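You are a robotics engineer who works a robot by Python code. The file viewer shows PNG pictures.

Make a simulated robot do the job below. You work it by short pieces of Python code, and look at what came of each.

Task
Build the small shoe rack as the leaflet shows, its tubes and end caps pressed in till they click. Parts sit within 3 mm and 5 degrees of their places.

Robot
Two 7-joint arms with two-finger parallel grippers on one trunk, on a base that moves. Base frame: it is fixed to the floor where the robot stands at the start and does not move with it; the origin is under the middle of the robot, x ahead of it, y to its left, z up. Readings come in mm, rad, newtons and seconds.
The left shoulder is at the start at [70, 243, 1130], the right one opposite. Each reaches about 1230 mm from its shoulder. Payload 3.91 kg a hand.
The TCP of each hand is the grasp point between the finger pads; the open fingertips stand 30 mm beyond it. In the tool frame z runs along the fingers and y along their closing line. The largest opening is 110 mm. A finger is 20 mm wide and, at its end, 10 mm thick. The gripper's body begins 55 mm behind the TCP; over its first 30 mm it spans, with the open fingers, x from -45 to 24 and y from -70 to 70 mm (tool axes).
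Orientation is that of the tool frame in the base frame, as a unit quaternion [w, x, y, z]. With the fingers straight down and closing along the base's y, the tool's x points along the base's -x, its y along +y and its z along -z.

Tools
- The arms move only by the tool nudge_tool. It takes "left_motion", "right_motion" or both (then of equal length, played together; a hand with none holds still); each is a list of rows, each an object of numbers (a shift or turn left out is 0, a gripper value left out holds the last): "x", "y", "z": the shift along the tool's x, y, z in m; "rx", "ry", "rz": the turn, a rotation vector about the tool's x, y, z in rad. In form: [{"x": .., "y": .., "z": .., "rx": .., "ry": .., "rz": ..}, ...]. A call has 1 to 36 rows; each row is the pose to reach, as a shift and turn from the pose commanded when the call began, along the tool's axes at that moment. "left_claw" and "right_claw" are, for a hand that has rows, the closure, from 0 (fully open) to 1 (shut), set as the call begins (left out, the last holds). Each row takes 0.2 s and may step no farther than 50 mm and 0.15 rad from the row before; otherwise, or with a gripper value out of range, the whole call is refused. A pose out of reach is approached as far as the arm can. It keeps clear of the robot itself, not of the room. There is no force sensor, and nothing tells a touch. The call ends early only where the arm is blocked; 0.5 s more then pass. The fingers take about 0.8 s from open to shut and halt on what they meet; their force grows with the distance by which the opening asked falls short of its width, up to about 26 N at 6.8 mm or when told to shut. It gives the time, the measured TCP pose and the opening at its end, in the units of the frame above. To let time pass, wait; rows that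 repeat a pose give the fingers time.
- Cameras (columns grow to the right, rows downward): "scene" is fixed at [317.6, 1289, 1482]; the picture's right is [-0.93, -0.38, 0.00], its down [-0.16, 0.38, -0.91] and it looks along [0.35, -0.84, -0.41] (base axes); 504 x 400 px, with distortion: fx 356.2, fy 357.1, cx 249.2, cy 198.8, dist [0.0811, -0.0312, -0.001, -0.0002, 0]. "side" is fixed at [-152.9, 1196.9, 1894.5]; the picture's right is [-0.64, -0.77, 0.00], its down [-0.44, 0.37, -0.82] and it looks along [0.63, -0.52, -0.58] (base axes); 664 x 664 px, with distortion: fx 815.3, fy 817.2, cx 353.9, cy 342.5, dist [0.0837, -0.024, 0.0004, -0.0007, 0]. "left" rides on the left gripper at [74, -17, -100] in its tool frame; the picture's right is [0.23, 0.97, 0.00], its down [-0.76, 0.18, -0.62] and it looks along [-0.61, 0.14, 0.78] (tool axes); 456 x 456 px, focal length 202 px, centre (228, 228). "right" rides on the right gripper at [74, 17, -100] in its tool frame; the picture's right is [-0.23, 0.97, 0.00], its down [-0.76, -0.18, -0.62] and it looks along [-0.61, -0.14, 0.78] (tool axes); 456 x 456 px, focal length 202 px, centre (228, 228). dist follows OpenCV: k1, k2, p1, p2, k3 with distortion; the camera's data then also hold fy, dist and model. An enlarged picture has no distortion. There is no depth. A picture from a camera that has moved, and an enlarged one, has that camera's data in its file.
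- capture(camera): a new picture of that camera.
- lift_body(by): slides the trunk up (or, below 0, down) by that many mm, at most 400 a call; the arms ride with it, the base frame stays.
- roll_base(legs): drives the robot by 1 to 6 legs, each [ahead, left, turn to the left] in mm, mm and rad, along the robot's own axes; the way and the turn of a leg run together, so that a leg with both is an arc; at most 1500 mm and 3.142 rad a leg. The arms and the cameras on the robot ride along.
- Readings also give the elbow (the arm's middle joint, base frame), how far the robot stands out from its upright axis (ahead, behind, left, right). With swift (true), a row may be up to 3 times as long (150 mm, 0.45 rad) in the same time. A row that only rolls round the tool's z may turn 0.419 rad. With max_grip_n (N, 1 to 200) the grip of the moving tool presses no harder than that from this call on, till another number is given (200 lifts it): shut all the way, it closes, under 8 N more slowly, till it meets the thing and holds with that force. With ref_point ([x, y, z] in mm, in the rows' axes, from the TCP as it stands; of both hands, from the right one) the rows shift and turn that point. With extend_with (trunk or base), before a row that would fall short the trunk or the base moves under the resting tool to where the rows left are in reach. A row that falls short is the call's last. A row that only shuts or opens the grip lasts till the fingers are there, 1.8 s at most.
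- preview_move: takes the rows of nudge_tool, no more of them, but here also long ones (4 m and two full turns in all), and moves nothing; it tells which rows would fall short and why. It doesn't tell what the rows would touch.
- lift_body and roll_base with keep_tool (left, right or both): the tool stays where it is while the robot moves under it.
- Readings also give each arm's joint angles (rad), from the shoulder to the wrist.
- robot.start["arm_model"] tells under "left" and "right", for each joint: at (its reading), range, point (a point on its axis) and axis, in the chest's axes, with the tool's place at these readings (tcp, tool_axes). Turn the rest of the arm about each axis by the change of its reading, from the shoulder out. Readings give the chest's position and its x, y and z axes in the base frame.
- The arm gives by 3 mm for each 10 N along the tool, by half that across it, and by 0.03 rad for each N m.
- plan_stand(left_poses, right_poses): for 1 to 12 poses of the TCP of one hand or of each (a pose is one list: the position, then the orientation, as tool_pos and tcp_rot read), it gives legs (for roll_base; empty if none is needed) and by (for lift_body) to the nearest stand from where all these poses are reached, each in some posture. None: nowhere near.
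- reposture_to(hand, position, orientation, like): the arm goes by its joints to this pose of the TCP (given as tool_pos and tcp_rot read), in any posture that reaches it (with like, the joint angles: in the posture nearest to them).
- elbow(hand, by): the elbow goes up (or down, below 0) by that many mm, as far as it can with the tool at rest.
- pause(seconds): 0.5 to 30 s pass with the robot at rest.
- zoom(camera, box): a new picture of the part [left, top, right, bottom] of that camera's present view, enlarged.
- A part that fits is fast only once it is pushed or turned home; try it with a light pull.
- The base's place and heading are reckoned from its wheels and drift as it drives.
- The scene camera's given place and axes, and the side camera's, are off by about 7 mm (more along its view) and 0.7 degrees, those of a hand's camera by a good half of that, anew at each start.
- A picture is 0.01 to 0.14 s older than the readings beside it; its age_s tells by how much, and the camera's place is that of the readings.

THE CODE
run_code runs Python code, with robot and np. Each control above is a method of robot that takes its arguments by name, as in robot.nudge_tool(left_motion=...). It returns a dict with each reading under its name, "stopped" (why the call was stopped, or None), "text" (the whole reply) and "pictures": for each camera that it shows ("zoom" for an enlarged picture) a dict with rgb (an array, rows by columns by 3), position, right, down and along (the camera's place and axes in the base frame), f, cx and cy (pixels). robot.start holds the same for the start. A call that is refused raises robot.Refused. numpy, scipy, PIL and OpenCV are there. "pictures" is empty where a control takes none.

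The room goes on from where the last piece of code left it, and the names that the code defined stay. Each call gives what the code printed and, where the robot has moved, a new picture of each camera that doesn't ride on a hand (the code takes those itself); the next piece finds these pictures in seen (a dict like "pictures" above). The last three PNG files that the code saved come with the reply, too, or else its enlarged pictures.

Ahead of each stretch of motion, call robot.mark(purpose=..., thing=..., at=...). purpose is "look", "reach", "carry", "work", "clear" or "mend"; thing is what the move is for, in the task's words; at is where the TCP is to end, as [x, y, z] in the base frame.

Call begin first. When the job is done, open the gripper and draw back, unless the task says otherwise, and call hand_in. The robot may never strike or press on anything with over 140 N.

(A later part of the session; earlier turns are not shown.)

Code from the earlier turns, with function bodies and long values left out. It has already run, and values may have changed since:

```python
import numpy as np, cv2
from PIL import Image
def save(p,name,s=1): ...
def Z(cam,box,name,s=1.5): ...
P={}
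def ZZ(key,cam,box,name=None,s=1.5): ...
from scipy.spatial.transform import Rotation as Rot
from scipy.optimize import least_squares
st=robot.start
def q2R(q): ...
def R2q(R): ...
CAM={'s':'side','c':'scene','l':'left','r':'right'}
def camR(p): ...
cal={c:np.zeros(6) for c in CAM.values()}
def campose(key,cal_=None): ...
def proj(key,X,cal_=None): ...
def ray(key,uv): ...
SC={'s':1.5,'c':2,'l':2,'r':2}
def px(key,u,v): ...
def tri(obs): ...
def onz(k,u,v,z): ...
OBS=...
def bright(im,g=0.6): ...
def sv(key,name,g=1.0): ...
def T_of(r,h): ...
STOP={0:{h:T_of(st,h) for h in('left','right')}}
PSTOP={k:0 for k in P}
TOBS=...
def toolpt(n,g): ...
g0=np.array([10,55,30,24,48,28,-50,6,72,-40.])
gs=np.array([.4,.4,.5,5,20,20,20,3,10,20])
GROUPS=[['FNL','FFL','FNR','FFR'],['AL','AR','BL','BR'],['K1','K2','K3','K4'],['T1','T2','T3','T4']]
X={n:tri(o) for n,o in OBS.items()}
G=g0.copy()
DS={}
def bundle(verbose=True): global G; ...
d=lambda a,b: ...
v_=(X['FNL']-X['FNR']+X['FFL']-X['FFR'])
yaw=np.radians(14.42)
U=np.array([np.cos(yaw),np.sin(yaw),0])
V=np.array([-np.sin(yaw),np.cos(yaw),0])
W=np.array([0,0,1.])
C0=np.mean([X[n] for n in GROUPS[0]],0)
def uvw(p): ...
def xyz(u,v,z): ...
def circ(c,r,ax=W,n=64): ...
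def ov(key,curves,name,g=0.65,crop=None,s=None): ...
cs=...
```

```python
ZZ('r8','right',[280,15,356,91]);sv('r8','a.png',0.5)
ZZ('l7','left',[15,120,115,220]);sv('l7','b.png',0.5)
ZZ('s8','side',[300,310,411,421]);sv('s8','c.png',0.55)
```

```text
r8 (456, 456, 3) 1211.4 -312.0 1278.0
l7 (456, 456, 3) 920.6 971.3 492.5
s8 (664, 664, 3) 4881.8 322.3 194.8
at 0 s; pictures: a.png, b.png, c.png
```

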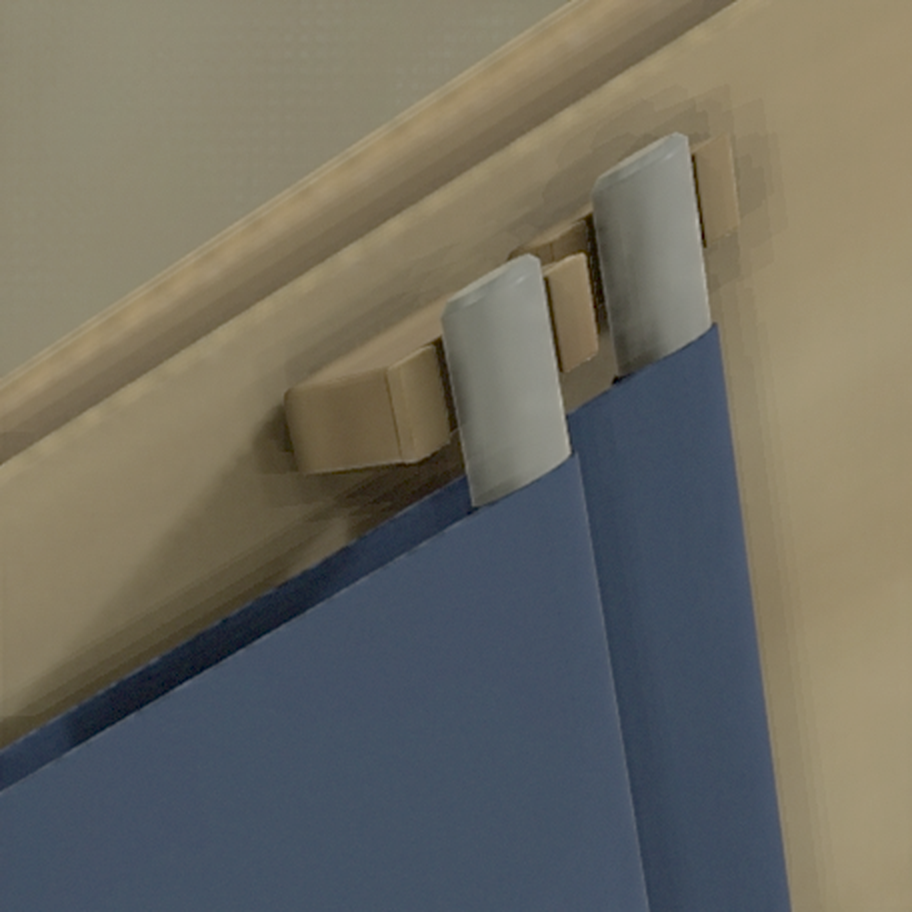

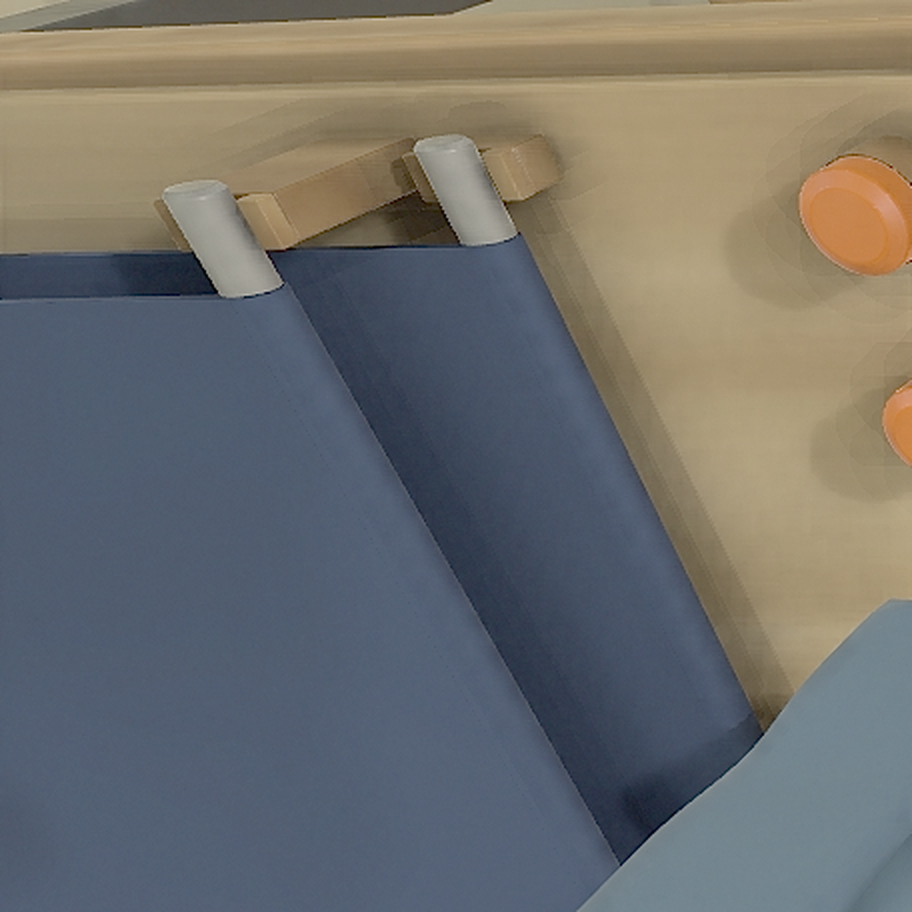

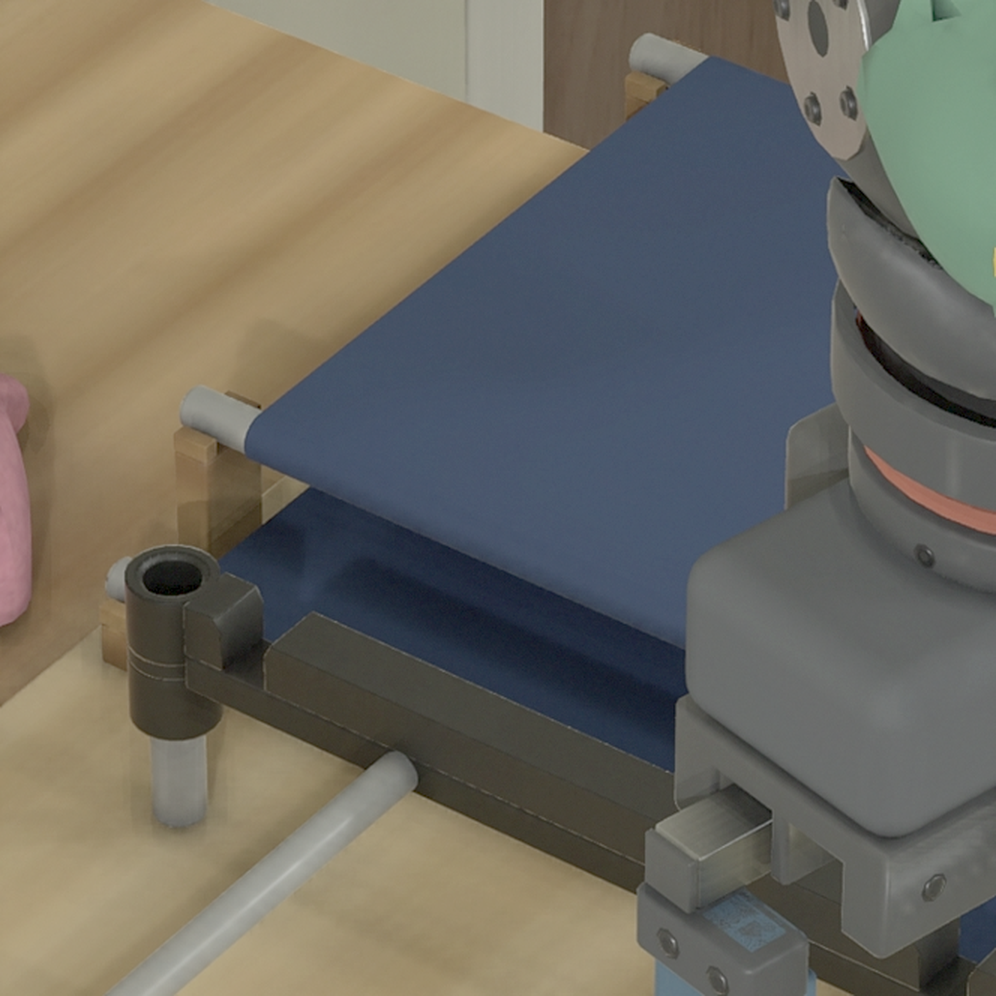

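```python
ZB=807.7
ZZ('r9','right',[175,75,251,151]);sv('r9','a.png',0.55)
ZZ('c7','scene',[270,190,330,238]);sv('c7','b.png',0.6)
ZZ('c8','scene',[205,318,265,366]);sv('c8','c.png',0.5)
for k,u,v in [('r3',31,613),('r3',180,908),('r3',910,58),('l2',783,33),('l2',600,865),('s4',728,403),('s1',0,893)]:
    print(k,u,v,uvw(onz(k,u,v,ZB)))
for z in(797,800,803):
  print(z,[uvw(onz(k,u,v,z)) for k,u,v in [('r3',12,606),('r3',165,908),('c4',112,132),('c4',615,164)]])
```

```text
r9 (456, 456, 3) 1211.4 318.0 918.0
c7 (396, 504, 3) 2944.8 -166.8 72.5
c8 (396, 504, 3) 3021.0 371.1 -999.3
r3 31 613 [-263.28 -497.35  807.7 ]
r3 180 908 [-152.27 -500.42  807.7 ]
r3 910 58 [-264.04 -219.07  807.7 ]
l2 783 33 [-264.96  250.74  807.7 ]
l2 600 865 [-44.03 252.48 807.7 ]
s4 728 403 [ 178.46 -249.78  807.7 ]
s1 0 893 [178.74 210.65 807.7 ]
797 [array([-267.36, -504.05,  797.  ]), array([-151.69, -507.89,  797.  ]), array([ 408.65, -494.85,  797.  ]), array([ 196.75, -499.18,  797.  ])]
800 [array([-267.51, -503.45,  800.  ]), array([-152.61, -507.26,  800.  ]), array([ 405.86, -489.25,  800.  ]), array([ 194.88, -493.56,  800.  ])]
803 [array([-267.67, -502.84,  803.  ]), array([-153.52, -506.63,  803.  ]), array([ 403.07, -483.64,  803.  ]), array([ 193.02, -487.94,  803.  ])]
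at 0 s; pictures: a.png, b.png, c.png
```

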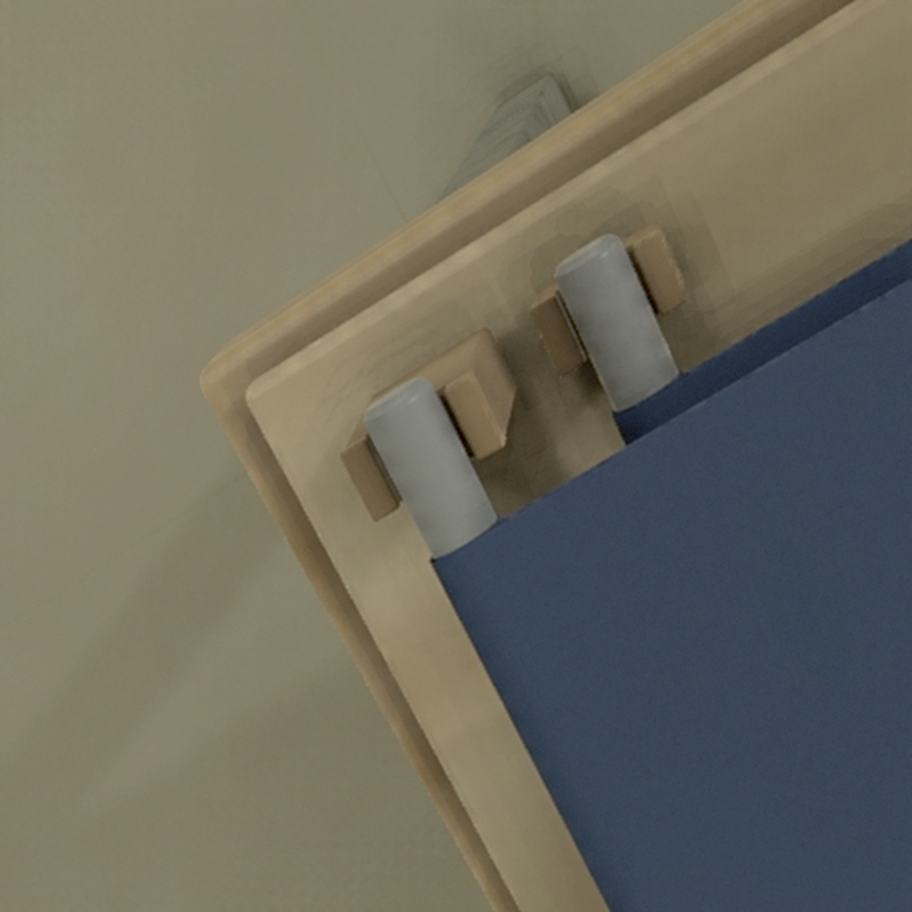

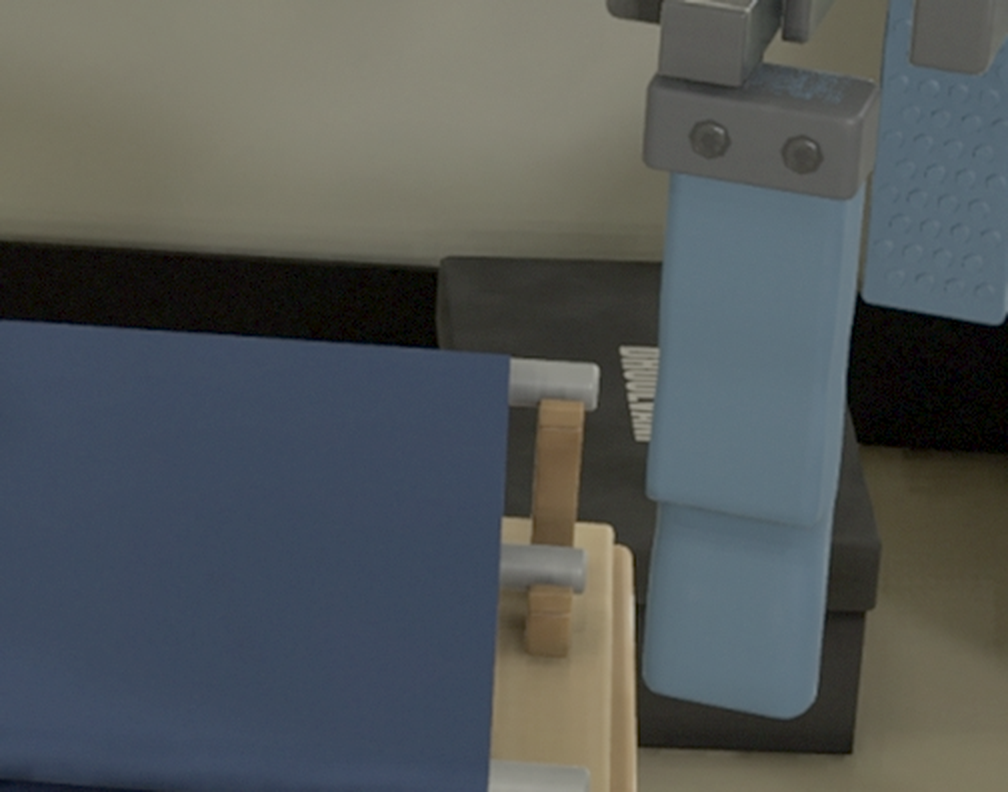

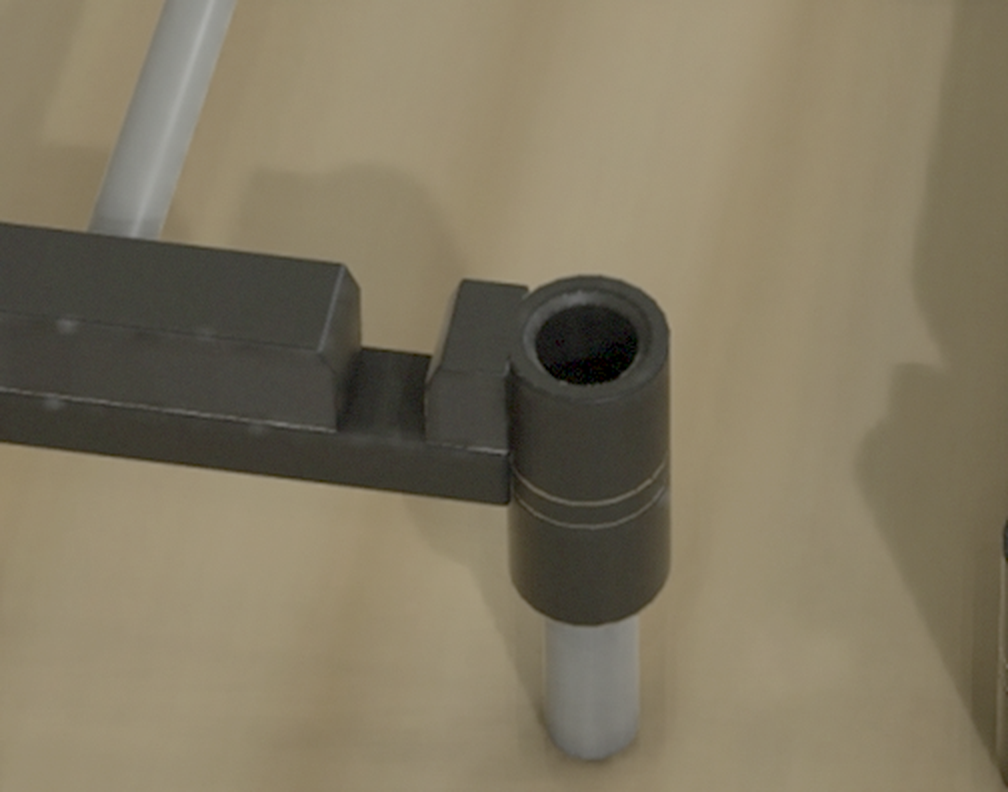

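```python
def onplane(k,u,v,n,p0):
    t,d=ray(k,px(k,u,v)); return t+d*((p0-t)@n)/(d@n)
for a,b in [(('c8',321,350),('s2',75,205)),(('c8',343,264),('s2',138,158)),(('c8',336,431),('s2',91,268)),(('c8',426,443),('s2',144,303)),(('c8',441,372),('s2',160,250)),(('c8',462,280),('s2',207,199)),(('c8',508,504),('s2',195,363))]:
    print(uvw(tri([a,b])))
for u,v in [(321,350),(336,372),(336,431),(426,443),(426,388),(441,372),(508,504),(508,450)]:
    print((u,v),uvw(onplane('c8',u,v,V,xyz(0,213.6,0))))
print('top far edge',uvw(onz('c8',343,264,878.3)),uvw(onz('c8',321,350,878.3)))
# cloth edges
print(uvw(onplane('c7',510,372,V,xyz(0,-469,0))),uvw(onplane('c7',598,385,V,xyz(0,-469,0))),uvw(onplane('c7',502,565,V,xyz(0,-438.4,0))),uvw(onplane('c7',585,570,V,xyz(0,-438.4,0))))
print(uvw(onplane('s8',250,430,V,xyz(0,-281-(-5),0))),uvw(tri([('s8',642,52),('c4',642,63)])))
# finger profile, left camera, on plane tool x=+9
Rt,tt=STOP[0]['left']
for k,u,v in [('l3',375,235),('l3',318,222),('l3',240,208),('l3',200,222),('l3',45,406),('l1',160,600),('l1',262,597)]:
    print((onplane(k,u,v,Rt[:,0],tt+Rt[:,0]*9)-tt)@Rt)
for k,u,v in [('c7',650,497),('c7',818,526),('c7',655,690),('c7',790,718),('c7',648,166),('c7',850,198)]:
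    print([(onplane(k,u,v,Rt[:,1],tt+Rt[:,1]*y)-tt)@Rt for y in (65,68,71)])
print(robot.preview_move.__doc__)
```

```text
[-85.6  213.78 879.63]
[-85.04 196.75 876.6 ]
[-87.21 212.99 864.2 ]
[-99.32 212.86 863.63]
[-100.39  208.86  873.25]
[-101.13  196.86  876.64]
[-109.95  212.39  854.38]
(321, 350) [-85.73 213.6  878.86]
(336, 372) [-87.63 213.6  875.32]
(336, 431) [-87.34 213.6  864.91]
(426, 443) [-99.4  213.6  864.75]
(426, 388) [-99.6  213.6  874.44]
(441, 372) [-101.66  213.6   877.56]
(508, 504) [-110.2   213.6   855.71]
(508, 450) [-110.35  213.6   865.3 ]
top far edge [-85.26 198.06 878.3 ] [-85.59 213.07 878.3 ]
[-236.28 -469.    860.72] [-256.94 -469.    858.91] [-237.29 -438.4   825.57] [-256.47 -438.4   825.87]
[ 151.91 -276.    862.27] [ 172.84 -468.49  858.38]
[  9.   -56.45  31.36]
[  9.   -59.86  31.44]
[  9.   -64.34  31.07]
[  9.   -65.69  28.19]
[  9.   -65.31   4.63]
[  9.   -70.56   2.02]
[  9.   -65.49   4.76]
[array([-11.01,  65.  ,   3.11]), array([-10.34,  68.  ,   1.51]), array([-9.67, 71.  , -0.1 ])]
[array([ 9.77, 65.  ,  2.76]), array([10.34, 68.  ,  1.16]), array([10.92, 71.  , -0.44])]
[array([-8.55, 65.  , 29.69]), array([-7.89, 68.  , 27.96]), array([-7.22, 71.  , 26.23])]
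[array([ 8.45, 65.  , 29.83]), array([ 9.03, 68.  , 28.1 ]), array([ 9.61, 71.  , 26.37])]
[array([-14.3 ,  65.  , -40.94]), array([-13.61,  68.  , -42.33]), array([-12.92,  71.  , -43.73])]
[array([ 10.06,  65.  , -41.17]), array([ 10.64,  68.  , -42.56]), array([ 11.21,  71.  , -43.96])]
None
at 0 s; pictures: none, as the robot has not moved
```

```python
from scipy.spatial.transform import Slerp
from scipy.interpolate import CubicSpline, PchipInterpolator
def rawray(cam,u,v):
    p=st['pictures'][cam]; K=np.array([[p['f'],0,p['cx']],[0,p['fy'],p['cy']],[0,0,1]])
    xy=cv2.undistortPoints(np.array([[[u,v]]],float),K,p['dist'])[0,0]; R=camR(p)@Rot.from_rotvec(cal[cam][3:]*1e-3).as_matrix()
    d=R@np.r_[xy,1]; return np.array(p['position']),d/np.linalg.norm(d)
def rawtri(o):
    A=np.zeros((3,3));b=np.zeros(3)
    for c,u,v in o:
        t,d=rawray(c,u,v); M=np.eye(3)-np.outer(d,d); A+=M;b+=M@t
    return np.linalg.solve(A,b)
print('other table corner',uvw(rawtri([('side',515,156),('scene',217,141)])))
print('leaflet shelf',uvw(rawtri([('side',150,272),('scene',100,163)])),uvw(rawtri([('side',321,177),('scene',170,120)])))
print('frame rods',uvw(tri([('s8',400,768),('c4',771,455)])),uvw(tri([('s5',37,235),('c3',90,330)])))
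CMD={h:[STOP[0][h][0].copy(),STOP[0][h][1].copy()] for h in('left','right')}
def rows_of(h,poses):
    R0,p0=CMD[h]; out=[]
    for R,p in poses:
        s=R0.T@(p-p0)/1000; r=Rot.from_matrix(R0.T@R).as_rotvec()
        out.append(dict(x=float(s[0]),y=float(s[1]),z=float(s[2]),rx=float(r[0]),ry=float(r[1]),rz=float(r[2])))
    return out
def dense(start,wps,blend=0.35,N=400):
    """polyline through the poses with rounded corners; returns dense p, rotvec(rel. start)"""
    R0,p0=start; pts=[np.r_[p0,0,0,0]]+[np.r_[p,Rot.from_matrix(R@R0.T).as_rotvec()*300] for R,p in wps]
    pts=np.array(pts); out=[pts[0]]
    for i in range(1,len(pts)-1):
        a,b,c=pts[i-1:i+2]; la,lc=np.linalg.norm(b-a),np.linalg.norm(c-b)
        bl=blend[i-1] if isinstance(blend,(list,tuple)) else min(la,lc)*blend
        s,e=b+(a-b)*min(bl/la,.5),b+(c-b)*min(bl/lc,.5)
        for t in np.linspace(0,1,20): out.append((1-t)**2*s+2*t*(1-t)*b+t*t*e)
    out.append(pts[-1]); return np.array(out)
def plan(h,wps,vmax=42,blend=0.35,n=None,acc=14,v0=None,v1=None):
    R0,p0=CMD[h]; D=dense(CMD[h],wps,blend); dd=np.diff(D,axis=0)
    ds=np.maximum(np.linalg.norm(dd[:,:3],axis=1),np.linalg.norm(dd[:,3:],axis=1)); s=np.r_[0,np.cumsum(ds+1e-9)]; L=s[-1]
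    g=np.linspace(0,L,2001); m=(g[1:]+g[:-1])/2
    v=np.minimum(vmax,np.sqrt(2*acc*np.minimum(m,L-m))); t=np.r_[0,np.cumsum(np.diff(g)/v)]
    n=n or max(1,int(np.ceil(t[-1])))
    si=np.interp(np.linspace(0,t[-1],n+1)[1:],t,g)
    Q=np.array([np.interp(si,s,D[:,j]) for j in range(6)]).T
    return [(Rot.from_rotvec(q[3:]/300).as_matrix()@R0,q[:3]) for q in Q]
LAST=st
def report(r,hs):
    for h in hs:
        R,p=T_of(r,h); print(h,'uvw',uvw(p),'err',uvw(p)-uvw(CMD[h][1]),'rot err mrad(uvw)',np.array([U,V,W])@Rot.from_matrix(R@CMD[h][0].T).as_rotvec()*1e3,'open',r[h+'_opening'],'elbow',uvw(r[h+'_elbow']),'q',r[h+'_joint angles'])
    print('t',r['time'],'stopped',r['stopped'],'base',r['robot x, y, heading'],'chest',r['chest position'])
def run(left=None,right=None,lopen=None,ropen=None,**kw):
    global LAST
    a=dict(kw)
    for h,ps,o in(('left',left,lopen),('right',right,ropen)):
        if ps is not None:
            a[h+'_motion']=rows_of(h,ps)
            if o is not None: a[h+'_claw']=float(np.clip(1-o/110,0,1))
    r=robot.nudge_tool(**a); LAST=r
    for h,ps in(('left',left),('right',right)):
        if ps is not None: CMD[h]=[ps[-1][0].copy(),ps[-1][1].copy()]
    report(r,[h for h,ps in(('left',left),('right',right)) if ps is not None])
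    if r['stopped']: print(r['text'])
    return r
def Rax(ax,deg): return Rot.from_rotvec(np.asarray(ax)*np.radians(deg)).as_matrix()
RS=np.array([-U,W,V]).T      # side grip, pointing left
RF=Rax(W,-90)@RS             # side grip, pointing ahead
print(uvw(CMD['right'][1]))
ps=plan('right',[(Rax(U,-15)@RS,xyz(-42,-590,930)),(RS,xyz(-42,-540,861))],blend=0.5)
print(len(ps))
pv=robot.preview_move(right_motion=rows_of('right',ps)); print(pv['text'])
pv=robot.preview_move(right_motion=rows_of('right',[(RS,xyz(-42,-590,930)),(RS,xyz(-42,-469,861)),(RS,xyz(-42,-469,930)),(Rax(W,-45)@RS,xyz(-170,-260,950)),(RF,xyz(-93.5,0,930)),(RF,xyz(-93.5,0,1045))])); print(pv['text'])
```

```text
other table corner [  369.43 -1592.18   814.88]
leaflet shelf [ 212.79   93.73 1226.23] [ 217.64 -356.74 1226.01]
frame rods [  52.96 -201.67  855.12] [-65.45 -49.35 978.09]
[-223.85 -446.97 1155.  ]
15
every row is in reach
right hand would fall short: row 5, 6 (row 5: joint 2, 7 at its end (1 is at the shoulder); short by 6.0 mm and 0.017 rad; the last pose is in reach with the trunk moved by 150.0 mm; with extend_with the robot looks for a place from which the rows are in reach)
at 0 s; pictures: scene, side
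```

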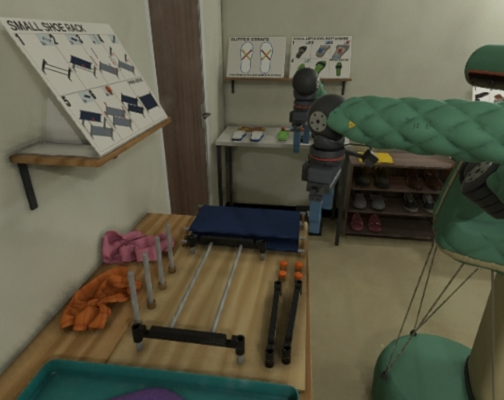

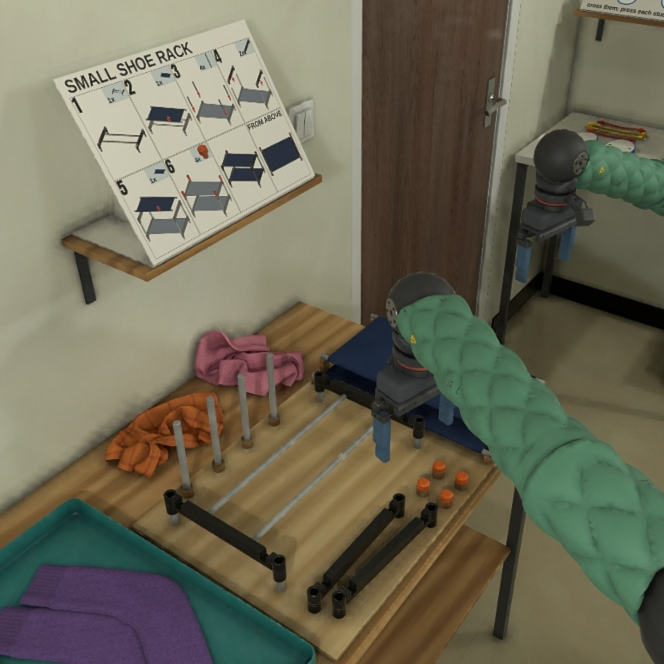

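```python
AM=st['arm_model']
CH=(np.array(st['chest axes']).T,np.array(st['chest position']))
def fk(h,q,ch=None):
    ch=ch or CH; m=AM[h]; R=np.eye(3); t=np.zeros(3); pts=[]
    for i in range(7):
        a=np.array(m['axis'][i]);a/=np.linalg.norm(a); p=np.array(m['point'][i]); pts.append(R@p+t)
        Ri=Rot.from_rotvec(a*(q[i]-m['at'][i])).as_matrix(); t=R@(p-Ri@p)+t; R=R@Ri
    Rt=R@np.array(m['tool_axes']).T; pt=R@np.array(m['tcp'])+t
    return ch[0]@Rt,ch[0]@pt+ch[1],[ch[0]@p+ch[1] for p in pts]
for h in('left','right'):
    R,p,pts=fk(h,st[h+'_joint angles']); print(p,pts[3],R[:,2])
def ik(h,R,p,q0,ez=None,ch=None,lim=True):
    rg=np.array(AM[h]['range'])
    def f(q):
        R_,p_,pts=fk(h,q,ch); r=list(p_-p)+list(Rot.from_matrix(R_@R.T).as_rotvec()*300)
        r+=[0.2*(pts[3][2]-ez)] if ez is not None else []
        return np.r_[r,(q-q0)*0.5]
    s=least_squares(f,np.clip(q0,rg[:,0]+1e-3,rg[:,1]-1e-3),bounds=(rg[:,0],rg[:,1]) if lim else (-np.inf,np.inf))
    R_,p_,pts=fk(h,s.x,ch); return s.x,np.linalg.norm(s.fun[:6]),pts
seq=[(RS,xyz(-42,-590,930)),(RS,xyz(-42,-469,861)),(Rax(W,-45)@RS,xyz(-170,-260,950)),(Rax(V,15)@RF,xyz(-93.5,0,920)),(RF,xyz(-93.5,0,1045))]
for ez in(900,1000,1100,1200,1300):
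    q=np.array(st['right_joint angles']); print('ez',ez)
    for R,p in seq:
        q,e,pts=ik('right',R,p,q,ez,lim=False); print('  ',q,round(e,1),uvw(pts[3]))
```

```text
[ 443.17  580.73 1155.64] [ -37.37  723.49 1353.56] [ 0.01  0.   -1.  ]
[ 627.14   85.65 1160.34] [ 597.97 -366.02 1135.07] [ 0.01  0.   -1.  ]
ez 900
   [ 1.04  0.53 -1.08  1.38 -0.53  1.11 -3.04] 0.0 [-502.92 -972.96  899.96]
   [ 1.08  0.43 -1.31  1.36 -0.41  0.94 -3.2 ] 0.0 [-463.1  -926.84  899.99]
   [ 1.11  0.32 -1.47  2.   -0.23 -0.61 -3.37] 0.0 [-429.46 -876.41  900.  ]
   [ 1.06 -0.43 -1.46  1.31 -0.25 -1.47 -3.35] 0.0 [-385.12 -483.86  900.  ]
   [ 1.04 -0.46 -1.32  1.37 -0.55 -1.42 -3.48] 0.0 [-390.71 -466.97  900.01]
ez 1000
   [ 1.28  0.59 -1.49  1.38 -0.14  1.03 -3.29] 0.0 [ -484.12 -1004.13   999.93]
   [ 1.32  0.44 -1.69  1.36  0.04  0.89 -3.49] 0.0 [-430.58 -942.33  999.99]
   [ 1.33  0.31 -1.69  2.   -0.39 -0.68 -3.02] 0.0 [-393.38 -884.37  999.98]
   [ 1.3  -0.43 -1.67  1.31  0.02 -1.5  -3.12] 0.0 [-345.19 -494.98  999.99]
   [ 1.29 -0.43 -1.52  1.37 -0.28 -1.52 -3.25] 0.0 [-345.25 -494.73 1000.01]
ez 1100
   [ 1.53  0.56 -1.9   1.38  0.25  1.04 -3.55] 0.0 [-458.67 -999.37 1099.91]
   [ 1.55  0.37 -2.08  1.36  0.49  0.96 -3.78] 0.0 [-396.67 -919.19 1099.98]
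   [ 1.54  0.27 -1.9   2.   -0.49 -0.77 -2.72] 0.0 [-367.87 -867.67 1099.97]
   [ 1.53 -0.47 -1.86  1.31  0.28 -1.46 -2.89] 0.0 [-333.89 -479.85 1099.99]
   [ 1.52 -0.43 -1.69  1.37 -0.03 -1.55 -3.03] 0.0 [-329.65 -495.43 1100.01]
ez 1200
   [ 1.76  0.44 -2.31  1.38  0.65  1.15 -3.8 ] 0.0 [-425.81 -954.58 1199.89]
   [ 1.76  0.2  -2.49  1.36  0.95  1.15 -4.02] 0.0 [-360.87 -843.5  1199.98]
   [ 1.74  0.18 -2.1   2.   -0.54 -0.89 -2.45] 0.0 [-353.36 -825.27 1199.96]
   [ 1.77 -0.55 -2.05  1.31  0.54 -1.37 -2.67] 0.0 [-351.91 -437.87 1199.98]
   [ 1.75 -0.48 -1.87  1.37  0.23 -1.53 -2.81] 0.0 [-339.97 -472.65 1200.01]
ez 1300
   [ 1.96  0.15 -2.84  1.38  1.16  1.46 -4.04] 0.0 [-376.86 -822.65 1299.75]
   [ 1.91 -0.2  -3.07  1.36  1.54  1.59 -4.17] 1.4 [-331.19 -648.7  1271.58]
   [ 1.94  0.03 -2.3   2.   -0.55 -1.03 -2.17] 0.0 [-353.38 -748.93 1299.95]
   [ 2.09 -0.73 -2.3   1.31  0.88 -1.14 -2.39] 0.0 [-425.04 -345.38 1299.94]
   [ 2.01 -0.57 -2.06  1.37  0.52 -1.43 -2.56] 0.0 [-384.62 -418.75 1300.02]
at 0 s; pictures: none, as the robot has not moved
```

```python
RS=np.array([U,-W,V]).T; RF=Rax(W,-90)@RS
RD=np.array([-U,V,-W]).T     # straight down, closing along V
def chest_at(u,v): 
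    Rz=Rax(W,np.degrees(yaw)); return (Rz@CH[0],xyz(u,v,0)+Rz@CH[1])
ch=chest_at(-761,-276)
seq=[(RS,xyz(-42,-590,930)),(RS,xyz(-42,-469,861)),(Rax(W,-45)@RS,xyz(-170,-260,950)),(Rax(V,15)@RF,xyz(-93.5,0,920)),(RF,xyz(-93.5,0,1045)),(RF,xyz(-180,0,1045))]
for ez in(900,1000,1100):
    q=np.array([1.28,.59,-1.49,1.38,-.14,1.03,-.15]); print('ez',ez)
    for R,p in seq:
        q,e,pts=ik('right',R,p,q,ez,ch=ch,lim=False); print('  ',q,round(e,1),uvw(pts[3]))
RT=Rax(V,-25)@RD; print(RT[:,2]@U)
seq=[(RT,xyz(152,143,950)),(RT,xyz(120,205,1020)),(RT,xyz(152,-97,950)),(RT,xyz(120,-205,1020)),(RT,xyz(-120,-205,1020)),(RT,xyz(-120,205,1020)),(RD,xyz(-240,-163,860)),(RD,xyz(120,-205,1090)),(RD,xyz(120,205,1090)),(RD,xyz(0,-205,1070)),(Rax(W,90)@RD,xyz(-185,80,865)),(Rax(W,-90)@RD,xyz(-185,80,865))]
for ez in(1100,1300):
    q=np.array(st['left_joint angles']); print('ez',ez)
    for R,p in seq:
        q,e,pts=ik('left',R,p,q,ez,ch=ch,lim=False); print('  ',q,round(e,1),uvw(pts[3]))
```

```text
ez 900
   [ 0.59  1.03 -0.64  1.74 -0.48  1.11  0.1 ] 0.0 [-502.98 -972.92  900.04]
   [ 0.75  0.97 -0.99  1.77 -0.41  0.89 -0.06] 0.0 [-449.66 -946.91  899.98]
   [ 0.93  0.82 -1.35  2.41 -0.33 -0.74 -0.2 ] 0.0 [-367.18 -888.4   899.99]
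   [ 1.13  0.01 -1.51  1.86 -0.19 -1.83 -0.11] 0.0 [-200.85 -489.91  899.99]
   [ 1.12 -0.02 -1.37  1.9  -0.46 -1.8  -0.33] 0.0 [-202.22 -472.21  900.01]
   [ 1.12 -0.06 -1.44  2.02 -0.5  -1.97 -0.35] 0.0 [-204.9  -449.82  900.  ]
ez 1000
   [ 0.95  1.17 -1.16  1.74 -0.18  1.03 -0.14] 0.0 [ -484.47 -1003.43  1000.02]
   [ 1.13  1.04 -1.5   1.77 -0.05  0.84 -0.35] 0.0 [-412.33 -965.8   999.98]
   [ 1.25  0.83 -1.69  2.41 -0.48 -0.83  0.1 ] 0.0 [-319.51 -892.15  999.97]
   [ 1.34  0.01 -1.69  1.86  0.03 -1.85  0.12] 0.0 [-165.64 -487.07  999.99]
   [ 1.33  0.   -1.54  1.9  -0.26 -1.88 -0.11] 0.0 [-165.8  -484.48 1000.01]
   [ 1.33 -0.05 -1.58  2.02 -0.27 -2.06 -0.12] 0.0 [-168.47 -456.04 1000.  ]
ez 1100
   [ 1.49  1.18 -1.85  1.74  0.12  1.03 -0.4 ] 0.0 [ -454.89 -1006.33  1099.97]
   [ 1.53  0.99 -2.04  1.77  0.33  0.87 -0.66] 0.0 [-368.36 -953.87 1099.98]
   [ 1.54  0.77 -2.    2.41 -0.57 -0.94  0.35] 0.0 [-279.8  -871.25 1099.97]
   [ 1.53 -0.03 -1.85  1.86  0.23 -1.82  0.35] 0.0 [-152.29 -466.81 1099.99]
   [ 1.52 -0.01 -1.7   1.9  -0.05 -1.91  0.11] 0.0 [-151.19 -479.65 1100.01]
   [ 1.53 -0.06 -1.71  2.02 -0.04 -2.09  0.12] 0.0 [-154.39 -448.44 1100.  ]
0.4226182617406994
ez 1100
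   [ 1.47  0.98 -1.44  1.59  1.26 -1.26  0.63] 0.0 [-360.51  394.37 1099.95]
   [ 1.43  1.07 -1.26  1.62  1.29 -1.38  0.53] 0.0 [-401.32  422.93 1100.01]
   [ 1.5   0.69 -1.48  1.64  1.16 -1.36  0.97] 0.0 [-252.75  283.4  1099.99]
   [ 1.49  0.55 -1.35  1.67  1.13 -1.56  1.07] 0.0 [-211.92  217.66 1100.01]
   [ 1.48  0.69 -1.34  2.24  1.19 -1.72  1.46] 0.0 [-253.2   284.02 1100.  ]
   [-2.11  1.7   2.28  2.18  1.33 -1.42  0.71] 0.0 [-595.22  498.43 1100.56]
   [-1.63  2.33  1.45  2.34  1.42 -1.48  1.54] 0.0 [-292.71  332.15 1099.97]
   [-1.66  2.73  2.01  1.4   1.41 -1.95  0.95] 0.0 [-182.42  150.82 1100.02]
   [-1.7   2.27  2.08  1.35  1.39 -1.95  0.42] 0.0 [-320.46  360.2  1100.  ]
   [-1.66  2.59  1.94  1.75  1.55 -1.9   1.18] 0.0 [-212.63  218.84 1100.  ]
   [-1.72  1.88  1.58  2.23  1.45 -1.49  2.54] 0.0 [-495.09  470.23 1099.98]
   [-4.86  1.27  4.72  2.23  1.45 -1.49 -0.6 ] 0.0 [-495.11  470.29 1100.28]
ez 1300
   [-1.04  2.31  0.75  1.59  1.64 -0.82  0.7 ] 0.0 [-348.15  349.4  1300.05]
   [-0.95  2.17  0.8   1.62  1.67 -0.95  0.58] 0.0 [-409.89  396.7  1300.  ]
   [-1.15  2.56  0.94  1.64  1.5  -0.93  1.08] 0.0 [-254.57  238.29 1300.  ]
   [-1.18  2.63  1.15  1.67  1.48 -1.14  1.19] 0.0 [-233.12  200.48 1300.01]
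   [-1.15  2.46  1.25  2.24  1.35 -1.32  1.59] 0.0 [-281.24  276.95 1300.  ]
   [ 2.88  1.23 -2.94  2.18  1.5  -1.    0.78] 0.0 [-608.56  473.7  1299.88]
   [ 2.01  0.65 -2.25  2.34  1.56 -1.05  1.58] 0.0 [-275.31  269.11 1300.02]
   [ 1.94  0.44 -1.86  1.4   1.92 -1.51  0.9 ] 0.0 [-216.48  164.94 1300.01]
   [ 2.1   0.86 -2.13  1.35  1.93 -1.5   0.38] 0.0 [-356.5   356.81 1299.99]
   [ 1.96  0.57 -1.84  1.75  1.88 -1.47  1.12] 0.0 [-248.09  227.79 1300.01]
   [ 2.31  1.04 -2.63  2.23  1.62 -1.05  2.56] 0.0 [-454.87  422.97 1299.98]
   [ 2.31  1.04 -2.63  2.23  1.62 -1.05 -0.58] 0.0 [-454.96  423.   1300.  ]
at 0 s; pictures: none, as the robot has not moved
```

```python
seq=[(RS,xyz(-42,-590,930)),(RS,xyz(-42,-469,861)),(Rax(W,-45)@RS,xyz(-170,-260,950)),(Rax(V,15)@RF,xyz(-93.5,0,920)),(RF,xyz(-93.5,0,1045)),(RF,xyz(-160,0,1045))]
for su,sv_ in[(-861,-377),(-861,-300),(-861,-240),(-830,-240),(-900,-260)]:
    ch=chest_at(su,sv_); q=np.array([1.28,.59,-1.49,1.38,-.14,1.03,-.15]); print(su,sv_)
    for i,(R,p) in enumerate(seq):
        q,e,pts=ik('right',R,p,q,1030,ch=ch,lim=False)
        if i in(1,2,3,5): print('  ',q,round(e,1),uvw(pts[3]))
    for R,p in[(RT,xyz(152,143,950)),(RD,xyz(120,205,1090)),(RD,xyz(120,-205,1090))]:
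        q,e,pts=ik('left',R,p,np.array([1.8,.8,-1.8,1.4,1.6,-1.5,.5]),1250,ch=ch); print('  L',q,round(e,1),uvw(pts[3]))
```

```text
-861 -377
   [ 1.34  0.78 -1.74  1.55  0.17  0.82 -0.47] 0.0 [-392.46 -973.96 1029.98]
   [ 1.37  0.58 -1.74  2.14 -0.43 -0.81  0.19] 0.0 [-330.17 -887.77 1029.98]
   [ 1.39 -0.16 -1.69  1.47  0.1  -1.62  0.13] 0.0 [-272.66 -496.85 1029.99]
   [ 1.38 -0.17 -1.57  1.64 -0.2  -1.8  -0.04] 0.0 [-273.23 -494.44 1030.  ]
  L [ 1.93  0.78 -2.27  1.18  1.86 -0.86  0.31] 0.0 [-405.09  225.91 1249.96]
  L [ 1.89  0.72 -1.96  0.82  1.86 -1.61  0.05] 0.0 [-379.55  196.53 1249.98]
  L [ 1.83  0.44 -1.75  1.1   1.81 -1.61  0.64] 0.0 [-301.25   63.57 1250.  ]
-861 -300
   [ 1.32  0.87 -1.71  1.52  0.11  0.92 -0.42] 0.0 [-426.26 -931.72 1029.98]
   [ 1.35  0.74 -1.71  2.2  -0.47 -0.71  0.21] 0.0 [-380.17 -882.59 1029.97]
   [ 1.39 -0.02 -1.7   1.64  0.09 -1.65  0.13] 0.0 [-260.21 -496.58 1029.99]
   [ 1.39 -0.03 -1.57  1.8  -0.19 -1.82 -0.04] 0.0 [-260.6  -492.32 1030.  ]
  L [ 1.92  0.75 -2.21  1.25  1.75 -0.88  0.47] 0.0 [-390.43  286.59 1249.97]
  L [ 1.88  0.71 -1.9   0.94  1.83 -1.61  0.2 ] 0.0 [-375.56  268.51 1249.99]
  L [ 1.82  0.34 -1.74  1.06  1.81 -1.61  0.7 ] 0.0 [-283.51   89.55 1250.  ]
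-861 -240
   [ 1.3   0.93 -1.68  1.49  0.07  1.01 -0.4 ] 0.0 [-450.79 -893.37 1029.98]
   [ 1.31  0.87 -1.68  2.23 -0.52 -0.62  0.24] 0.0 [-427.48 -872.86 1029.97]
   [ 1.39  0.09 -1.7   1.75  0.07 -1.65  0.13] 0.0 [-258.33 -496.52 1029.99]
   [ 1.39  0.08 -1.58  1.92 -0.19 -1.83 -0.04] 0.0 [-258.23 -491.88 1030.  ]
  L [ 1.9   0.7  -2.17  1.3   1.69 -0.91  0.58] 0.0 [-375.35  328.26 1249.98]
  L [ 1.87  0.69 -1.86  1.01  1.82 -1.61  0.3 ] 0.0 [-366.86  317.14 1249.99]
  L [ 1.81  0.26 -1.73  1.01  1.82 -1.61  0.74] 0.0 [-272.44  104.14 1250.  ]
-830 -240
   [ 1.28  0.97 -1.66  1.58  0.06  0.97 -0.41] 0.0 [-440.82 -909.95 1029.98]
   [ 1.31  0.89 -1.7   2.29 -0.52 -0.67  0.22] 0.0 [-402.69 -878.56 1029.97]
   [ 1.4   0.09 -1.71  1.81  0.07 -1.71  0.15] 0.0 [-227.28 -494.38 1029.99]
   [ 1.39  0.07 -1.59  1.97 -0.2  -1.89 -0.05] 0.0 [-227.16 -485.06 1030.  ]
  L [ 1.92  0.76 -2.16  1.4   1.62 -0.92  0.64] 0.0 [-364.55  352.43 1249.98]
  L [ 1.89  0.76 -1.85  1.14  1.8  -1.61  0.36] 0.0 [-359.2   346.31 1249.99]
  L [ 1.81  0.31 -1.7   1.14  1.8  -1.61  0.82] 0.0 [-247.96  132.9  1250.  ]
-900 -260
   [ 1.32  0.84 -1.7   1.39  0.1   1.03 -0.4 ] 0.0 [-456.44 -883.24 1029.98]
   [ 1.33  0.81 -1.67  2.14 -0.5  -0.59  0.25] 0.0 [-442.3  -868.8  1029.97]
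   [ 1.39  0.06 -1.68  1.64  0.08 -1.57  0.11] 0.0 [-297.2  -496.46 1029.99]
   [ 1.39  0.06 -1.56  1.81 -0.19 -1.75 -0.04] 0.0 [-297.19 -497.57 1030.  ]
  L [ 1.89  0.64 -2.23  1.14  1.82 -0.88  0.45] 0.0 [-392.79  278.78 1249.97]
  L [ 1.86  0.59 -1.92  0.8   1.87 -1.61  0.17] 0.0 [-377.17  254.37 1249.98]
  L [ 1.81  0.2  -1.78  0.84  1.85 -1.61  0.62] 0.0 [-306.54   55.1  1249.99]
at 0 s; pictures: none, as the robot has not moved
```

```python
robot.mark(purpose='reach',thing='upper shelf panel (square up to the table)',at=[float(a) for a in xyz(-226,-226,1155)])
r=robot.roll_base(legs=[[-7,60,0.252]]); LAST=r; print(r['text'])
for h in('left','right'): print(uvw(r[h+'_tool_pos']))
L1=robot.capture(camera='left')['pictures']['left']; R1=robot.capture(camera='right')['pictures']['right']
save(L1,'a.png',2); save(R1,'b.png',2)
```

```text
time: 1.9
left_tool_pos: [278.9, 734.9, 1149.7]
left_tcp_rot: [0.0, -0.124, 0.992, -0.001]
left_opening: 109.9
left_joint angles: [0.583, 2.068, -0.403, 2.182, 2.037, -1.518, 0.36]
left_elbow: [-227.2, 751.3, 1357.2]
right_tool_pos: [579.7, 301.4, 1155.8]
right_tcp_rot: [-0.001, -0.124, 0.992, -0.001]
right_opening: 110.2
right_joint angles: [1.55, 0.291, -1.114, 1.859, -1.461, 2.007, -1.555]
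right_elbow: [655.4, -148.8, 1136.3]
trunk travel left (down, up): [-575.0, 365.0]
robot x, y, heading: [-14.9, 59.2, 0.252]
stands out: [704.0, 270.0, 824.0, 445.0]
chest position: [-7.6, 64.0, 1128.5]
chest axes: [[0.9693, 0.2458, -0.0067], [-0.2459, 0.9693, -0.004], [0.0055, 0.0056, 1.0]]
[-408.09  265.66 1149.7 ]
[-224.72 -229.09 1155.8 ]
at 2 s; pictures: scene, side, a.png, b.png
```

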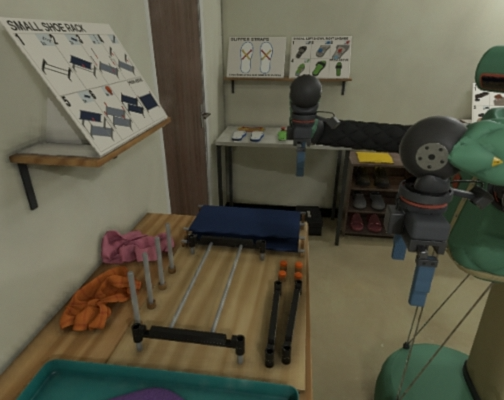

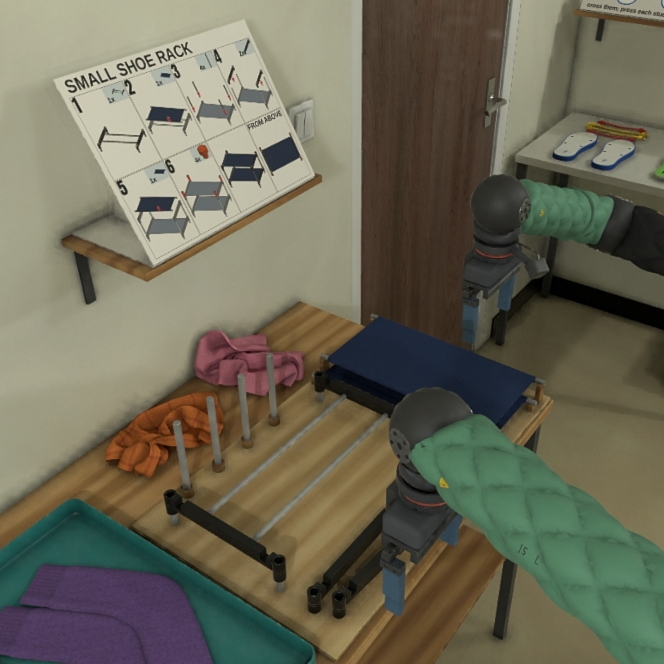

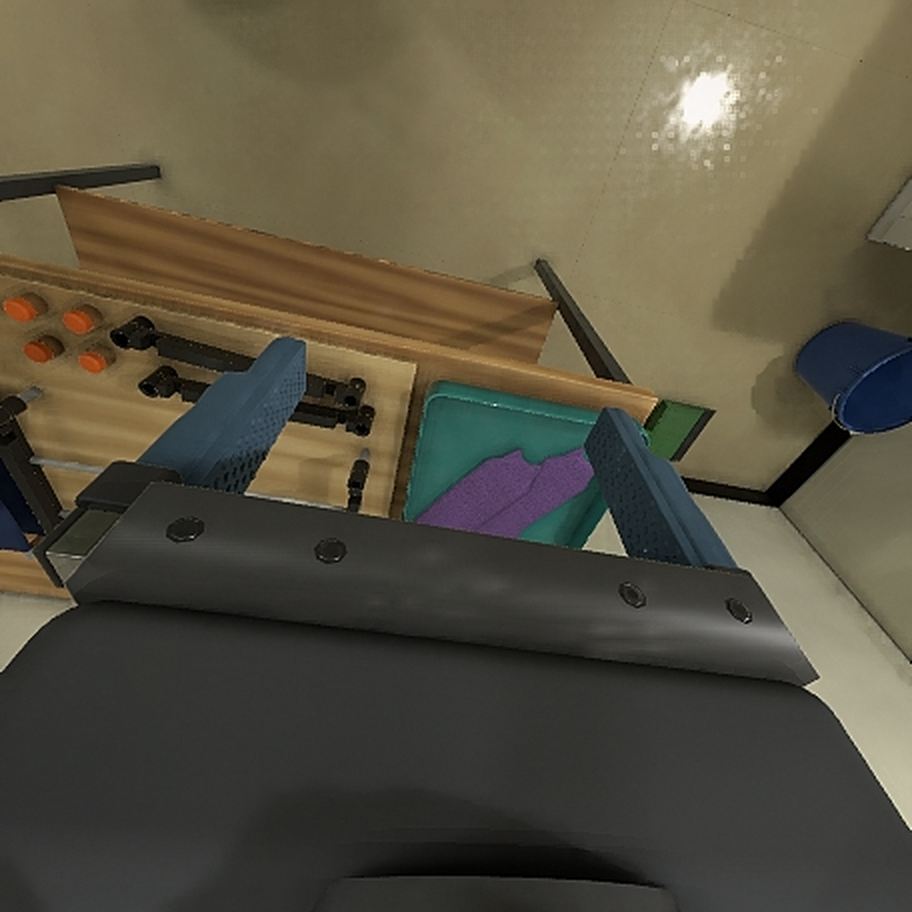

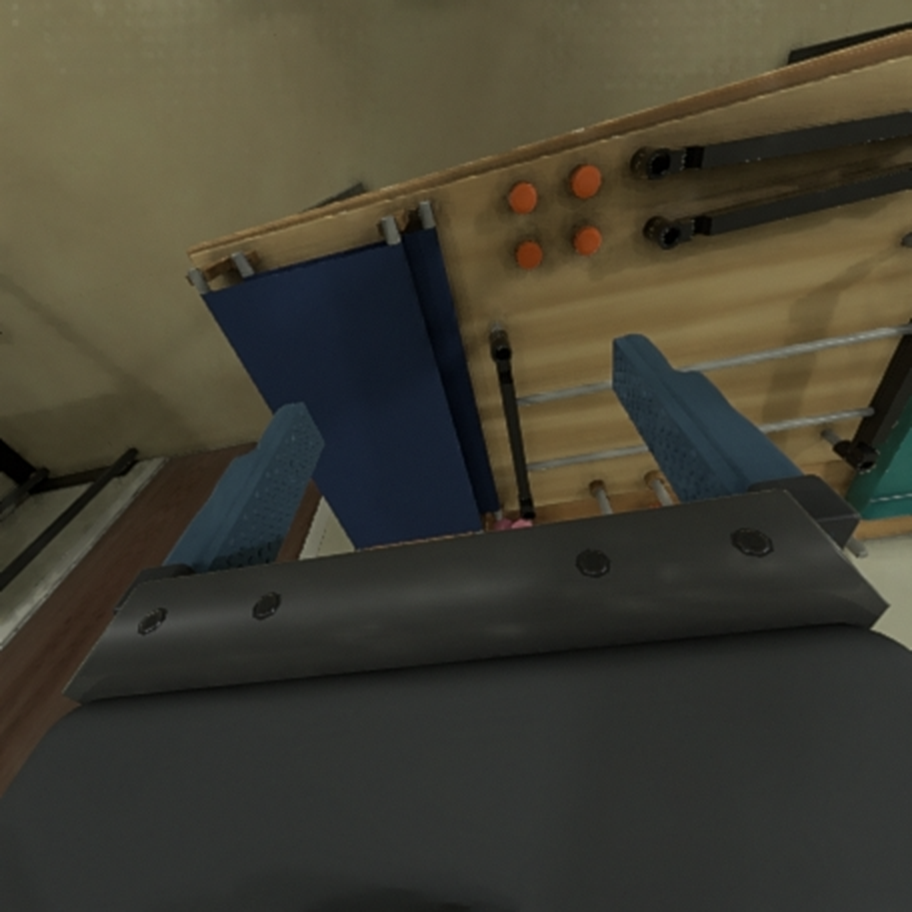

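```python
from scipy import ndimage as ndi
NS=[0]
def newstop(r=None):
    r=r or LAST; NS[0]+=1; STOP[NS[0]]={h:T_of(r,h) for h in('left','right')}; return NS[0]
NK=[100]
def base_pic(cam):
    return robot.capture(camera=cam)['pictures'][cam]
BP={}
def rawproj(cam,Xw):
    if cam in('left','right'):
        if BP.get(cam,(None,))[0]!=NS[0]: BP[cam]=(NS[0],base_pic(cam))
        p=BP[cam][1]
    else: p=st['pictures'][cam]
    R=camR(p); d=cal[cam]; t=np.array(p['position'])+R@d[:3]; R=R@Rot.from_rotvec(d[3:]*1e-3).as_matrix()
    y=(np.asarray(Xw)-t)@R; x=y[:2]/y[2]
    if 'dist' in p: r2=x@x; x=x*(1+p['dist'][0]*r2+p['dist'][1]*r2*r2)
    return x*p['f']+[p['cx'],p['cy']]
SZ={'left':(456,456),'right':(456,456),'side':(664,664),'scene':(504,400)}
def look(cam,Xw,zf=6):
    u,v=rawproj(cam,Xw); w,h=SZ[cam]; bw,bh=w/zf,h/zf
    l=int(np.clip(u-bw/2,0,w-bw)); t=int(np.clip(v-bh/2,0,h-bh))
    z=robot.zoom(camera=cam,box=[l,t,int(l+bw),int(t+bh)])['pictures']['zoom']
    NK[0]+=1; k={'left':'l','right':'r','side':'s','scene':'c'}[cam]+str(NK[0]); P[k]=z; PSTOP[k]=NS[0]; return k
def gradimg(k,sig=1.0):
    im=np.log(P[k]['rgb'].astype(float)+12); 
    return [ndi.gaussian_filter(im,(sig,sig,0),order=o) for o in((0,1,0),(1,0,0))]
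def fit_shift(k,curves,rng=25,sig=1.0,cap=0.06):
    gx,gy=gradimg(k,sig); pts=[];nr=[]
    for c in curves:
        uv=proj(k,c); t=np.gradient(uv,axis=0); t/=np.linalg.norm(t,axis=1)[:,None]+1e-9; pts.append(uv); nr.append(np.c_[-t[:,1],t[:,0]])
    pts=np.vstack(pts)-0.5;nr=np.vstack(nr)
    def sc(S):
        Q=pts[None]+S[:,None]; co=[Q[...,1],Q[...,0]]; tot=0
        for ch in range(3):
            g=ndi.map_coordinates(gx[...,ch],co,order=1)*nr[:,0]+ndi.map_coordinates(gy[...,ch],co,order=1)*nr[:,1]; tot=tot+g*g
        return np.tanh(np.sqrt(tot/3)/cap).mean(1)
    a=np.arange(-rng,rng+.1,1.); S=np.array(np.meshgrid(a,a)).reshape(2,-1).T; s0=S[np.argmax(sc(S))]
    a=np.arange(-1,1.01,.1); S=s0+np.array(np.meshgrid(a,a)).reshape(2,-1).T; v=sc(S); return S[np.argmax(v)],v.max()
def tile(k,center,curves=(),shift=(0,0),half=60,out=300,g=0.55):
    c=proj(k,center)+shift; s=out/(2*half); M=np.array([[s,0,out/2-0.5-s*(c[0]-.5)],[0,s,out/2-0.5-s*(c[1]-.5)]])
    im=cv2.warpAffine(bright(P[k]['rgb'],g),M,(out,out),flags=cv2.INTER_CUBIC)
    cols=[(0,255,0),(255,0,255),(0,255,255),(255,255,0),(255,80,80)]
    for i,cu in enumerate(curves):
        uv=(proj(k,np.atleast_2d(cu))+shift-c)*s+out/2-.5
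        cv2.polylines(im,[np.round(uv*16).astype(np.int32)],False,cols[i%5],1,cv2.LINE_AA,4)
    cv2.putText(im,k,(3,14),cv2.FONT_HERSHEY_SIMPLEX,.45,(255,255,255),1); return im
def mosaic(ts,name,cols=4):
    ts=list(ts)
    while len(ts)%cols and len(ts)>cols: ts.append(np.zeros_like(ts[0]))
    Image.fromarray(np.vstack([np.hstack(ts[i:i+cols]) for i in range(0,len(ts),cols)])).save(name)
def mmpx(k,Xw):
    R,t=campose(k); return ((Xw-t)@R)[2]/P[k]['f']
def sock_curves(c): return [circ(c-0.3*W,11),circ(c,8.1)]
def cap_curves(c): return [circ(c,8.0),circ(c-2.5*W,11.2)]
newstop(r)
ts=[];NEW=[]
for cam,ns in(('right',['AR','BR','FNR','FFL']),('left',['AR','BR','AL','BL','FNL','FNR'])):
    for n in ns:
        k=look(cam,X[n]); cv=sock_curves(X[n]); s,v=fit_shift(k,cv); print(n,k,s,round(v,2),s*mmpx(k,X[n])); NEW.append((n,k,s))
        ts.append(tile(k,X[n],cv,s,half=22/mmpx(k,X[n]),out=250))
for n in GROUPS[2][:2]:
    k=look('right',X[n]); cv=cap_curves(X[n]); s,v=fit_shift(k,cv); print(n,k,s,round(v,2),s*mmpx(k,X[n])); NEW.append((n,k,s))
    ts.append(tile(k,X[n],cv,s,half=22/mmpx(k,X[n]),out=250))
mosaic(ts,'a.png')
```

```text
AR r101 [-8.8  9.8] 0.76 [-2.61  2.91]
BR r102 [-9.  13.5] 0.82 [-2.43  3.64]
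FNR r103 [-7.4  5.2] 0.83 [-2.44  1.71]
FFL r104 [-17.4  10.7] 0.86 [-7.   4.3]
AR l105 [-11.7   2.9] 0.87 [-4.44  1.1 ]
BR l106 [-12.2   1.9] 0.83 [-4.27  0.66]
AL l107 [-8.   5.5] 0.84 [-3.25  2.23]
BL l108 [-8.9  5.2] 0.79 [-3.44  2.01]
FNL l109 [-7.5  5.9] 0.79 [-3.15  2.48]
FNR l110 [ 26.  -23.6] 0.24 [ 9.73 -8.83]
K1 r111 [-9.  8.] 0.7 [-2.84  2.52]
K2 r112 [-8.5 10.4] 0.74 [-2.48  3.03]
at 2 s; pictures: a.png
```

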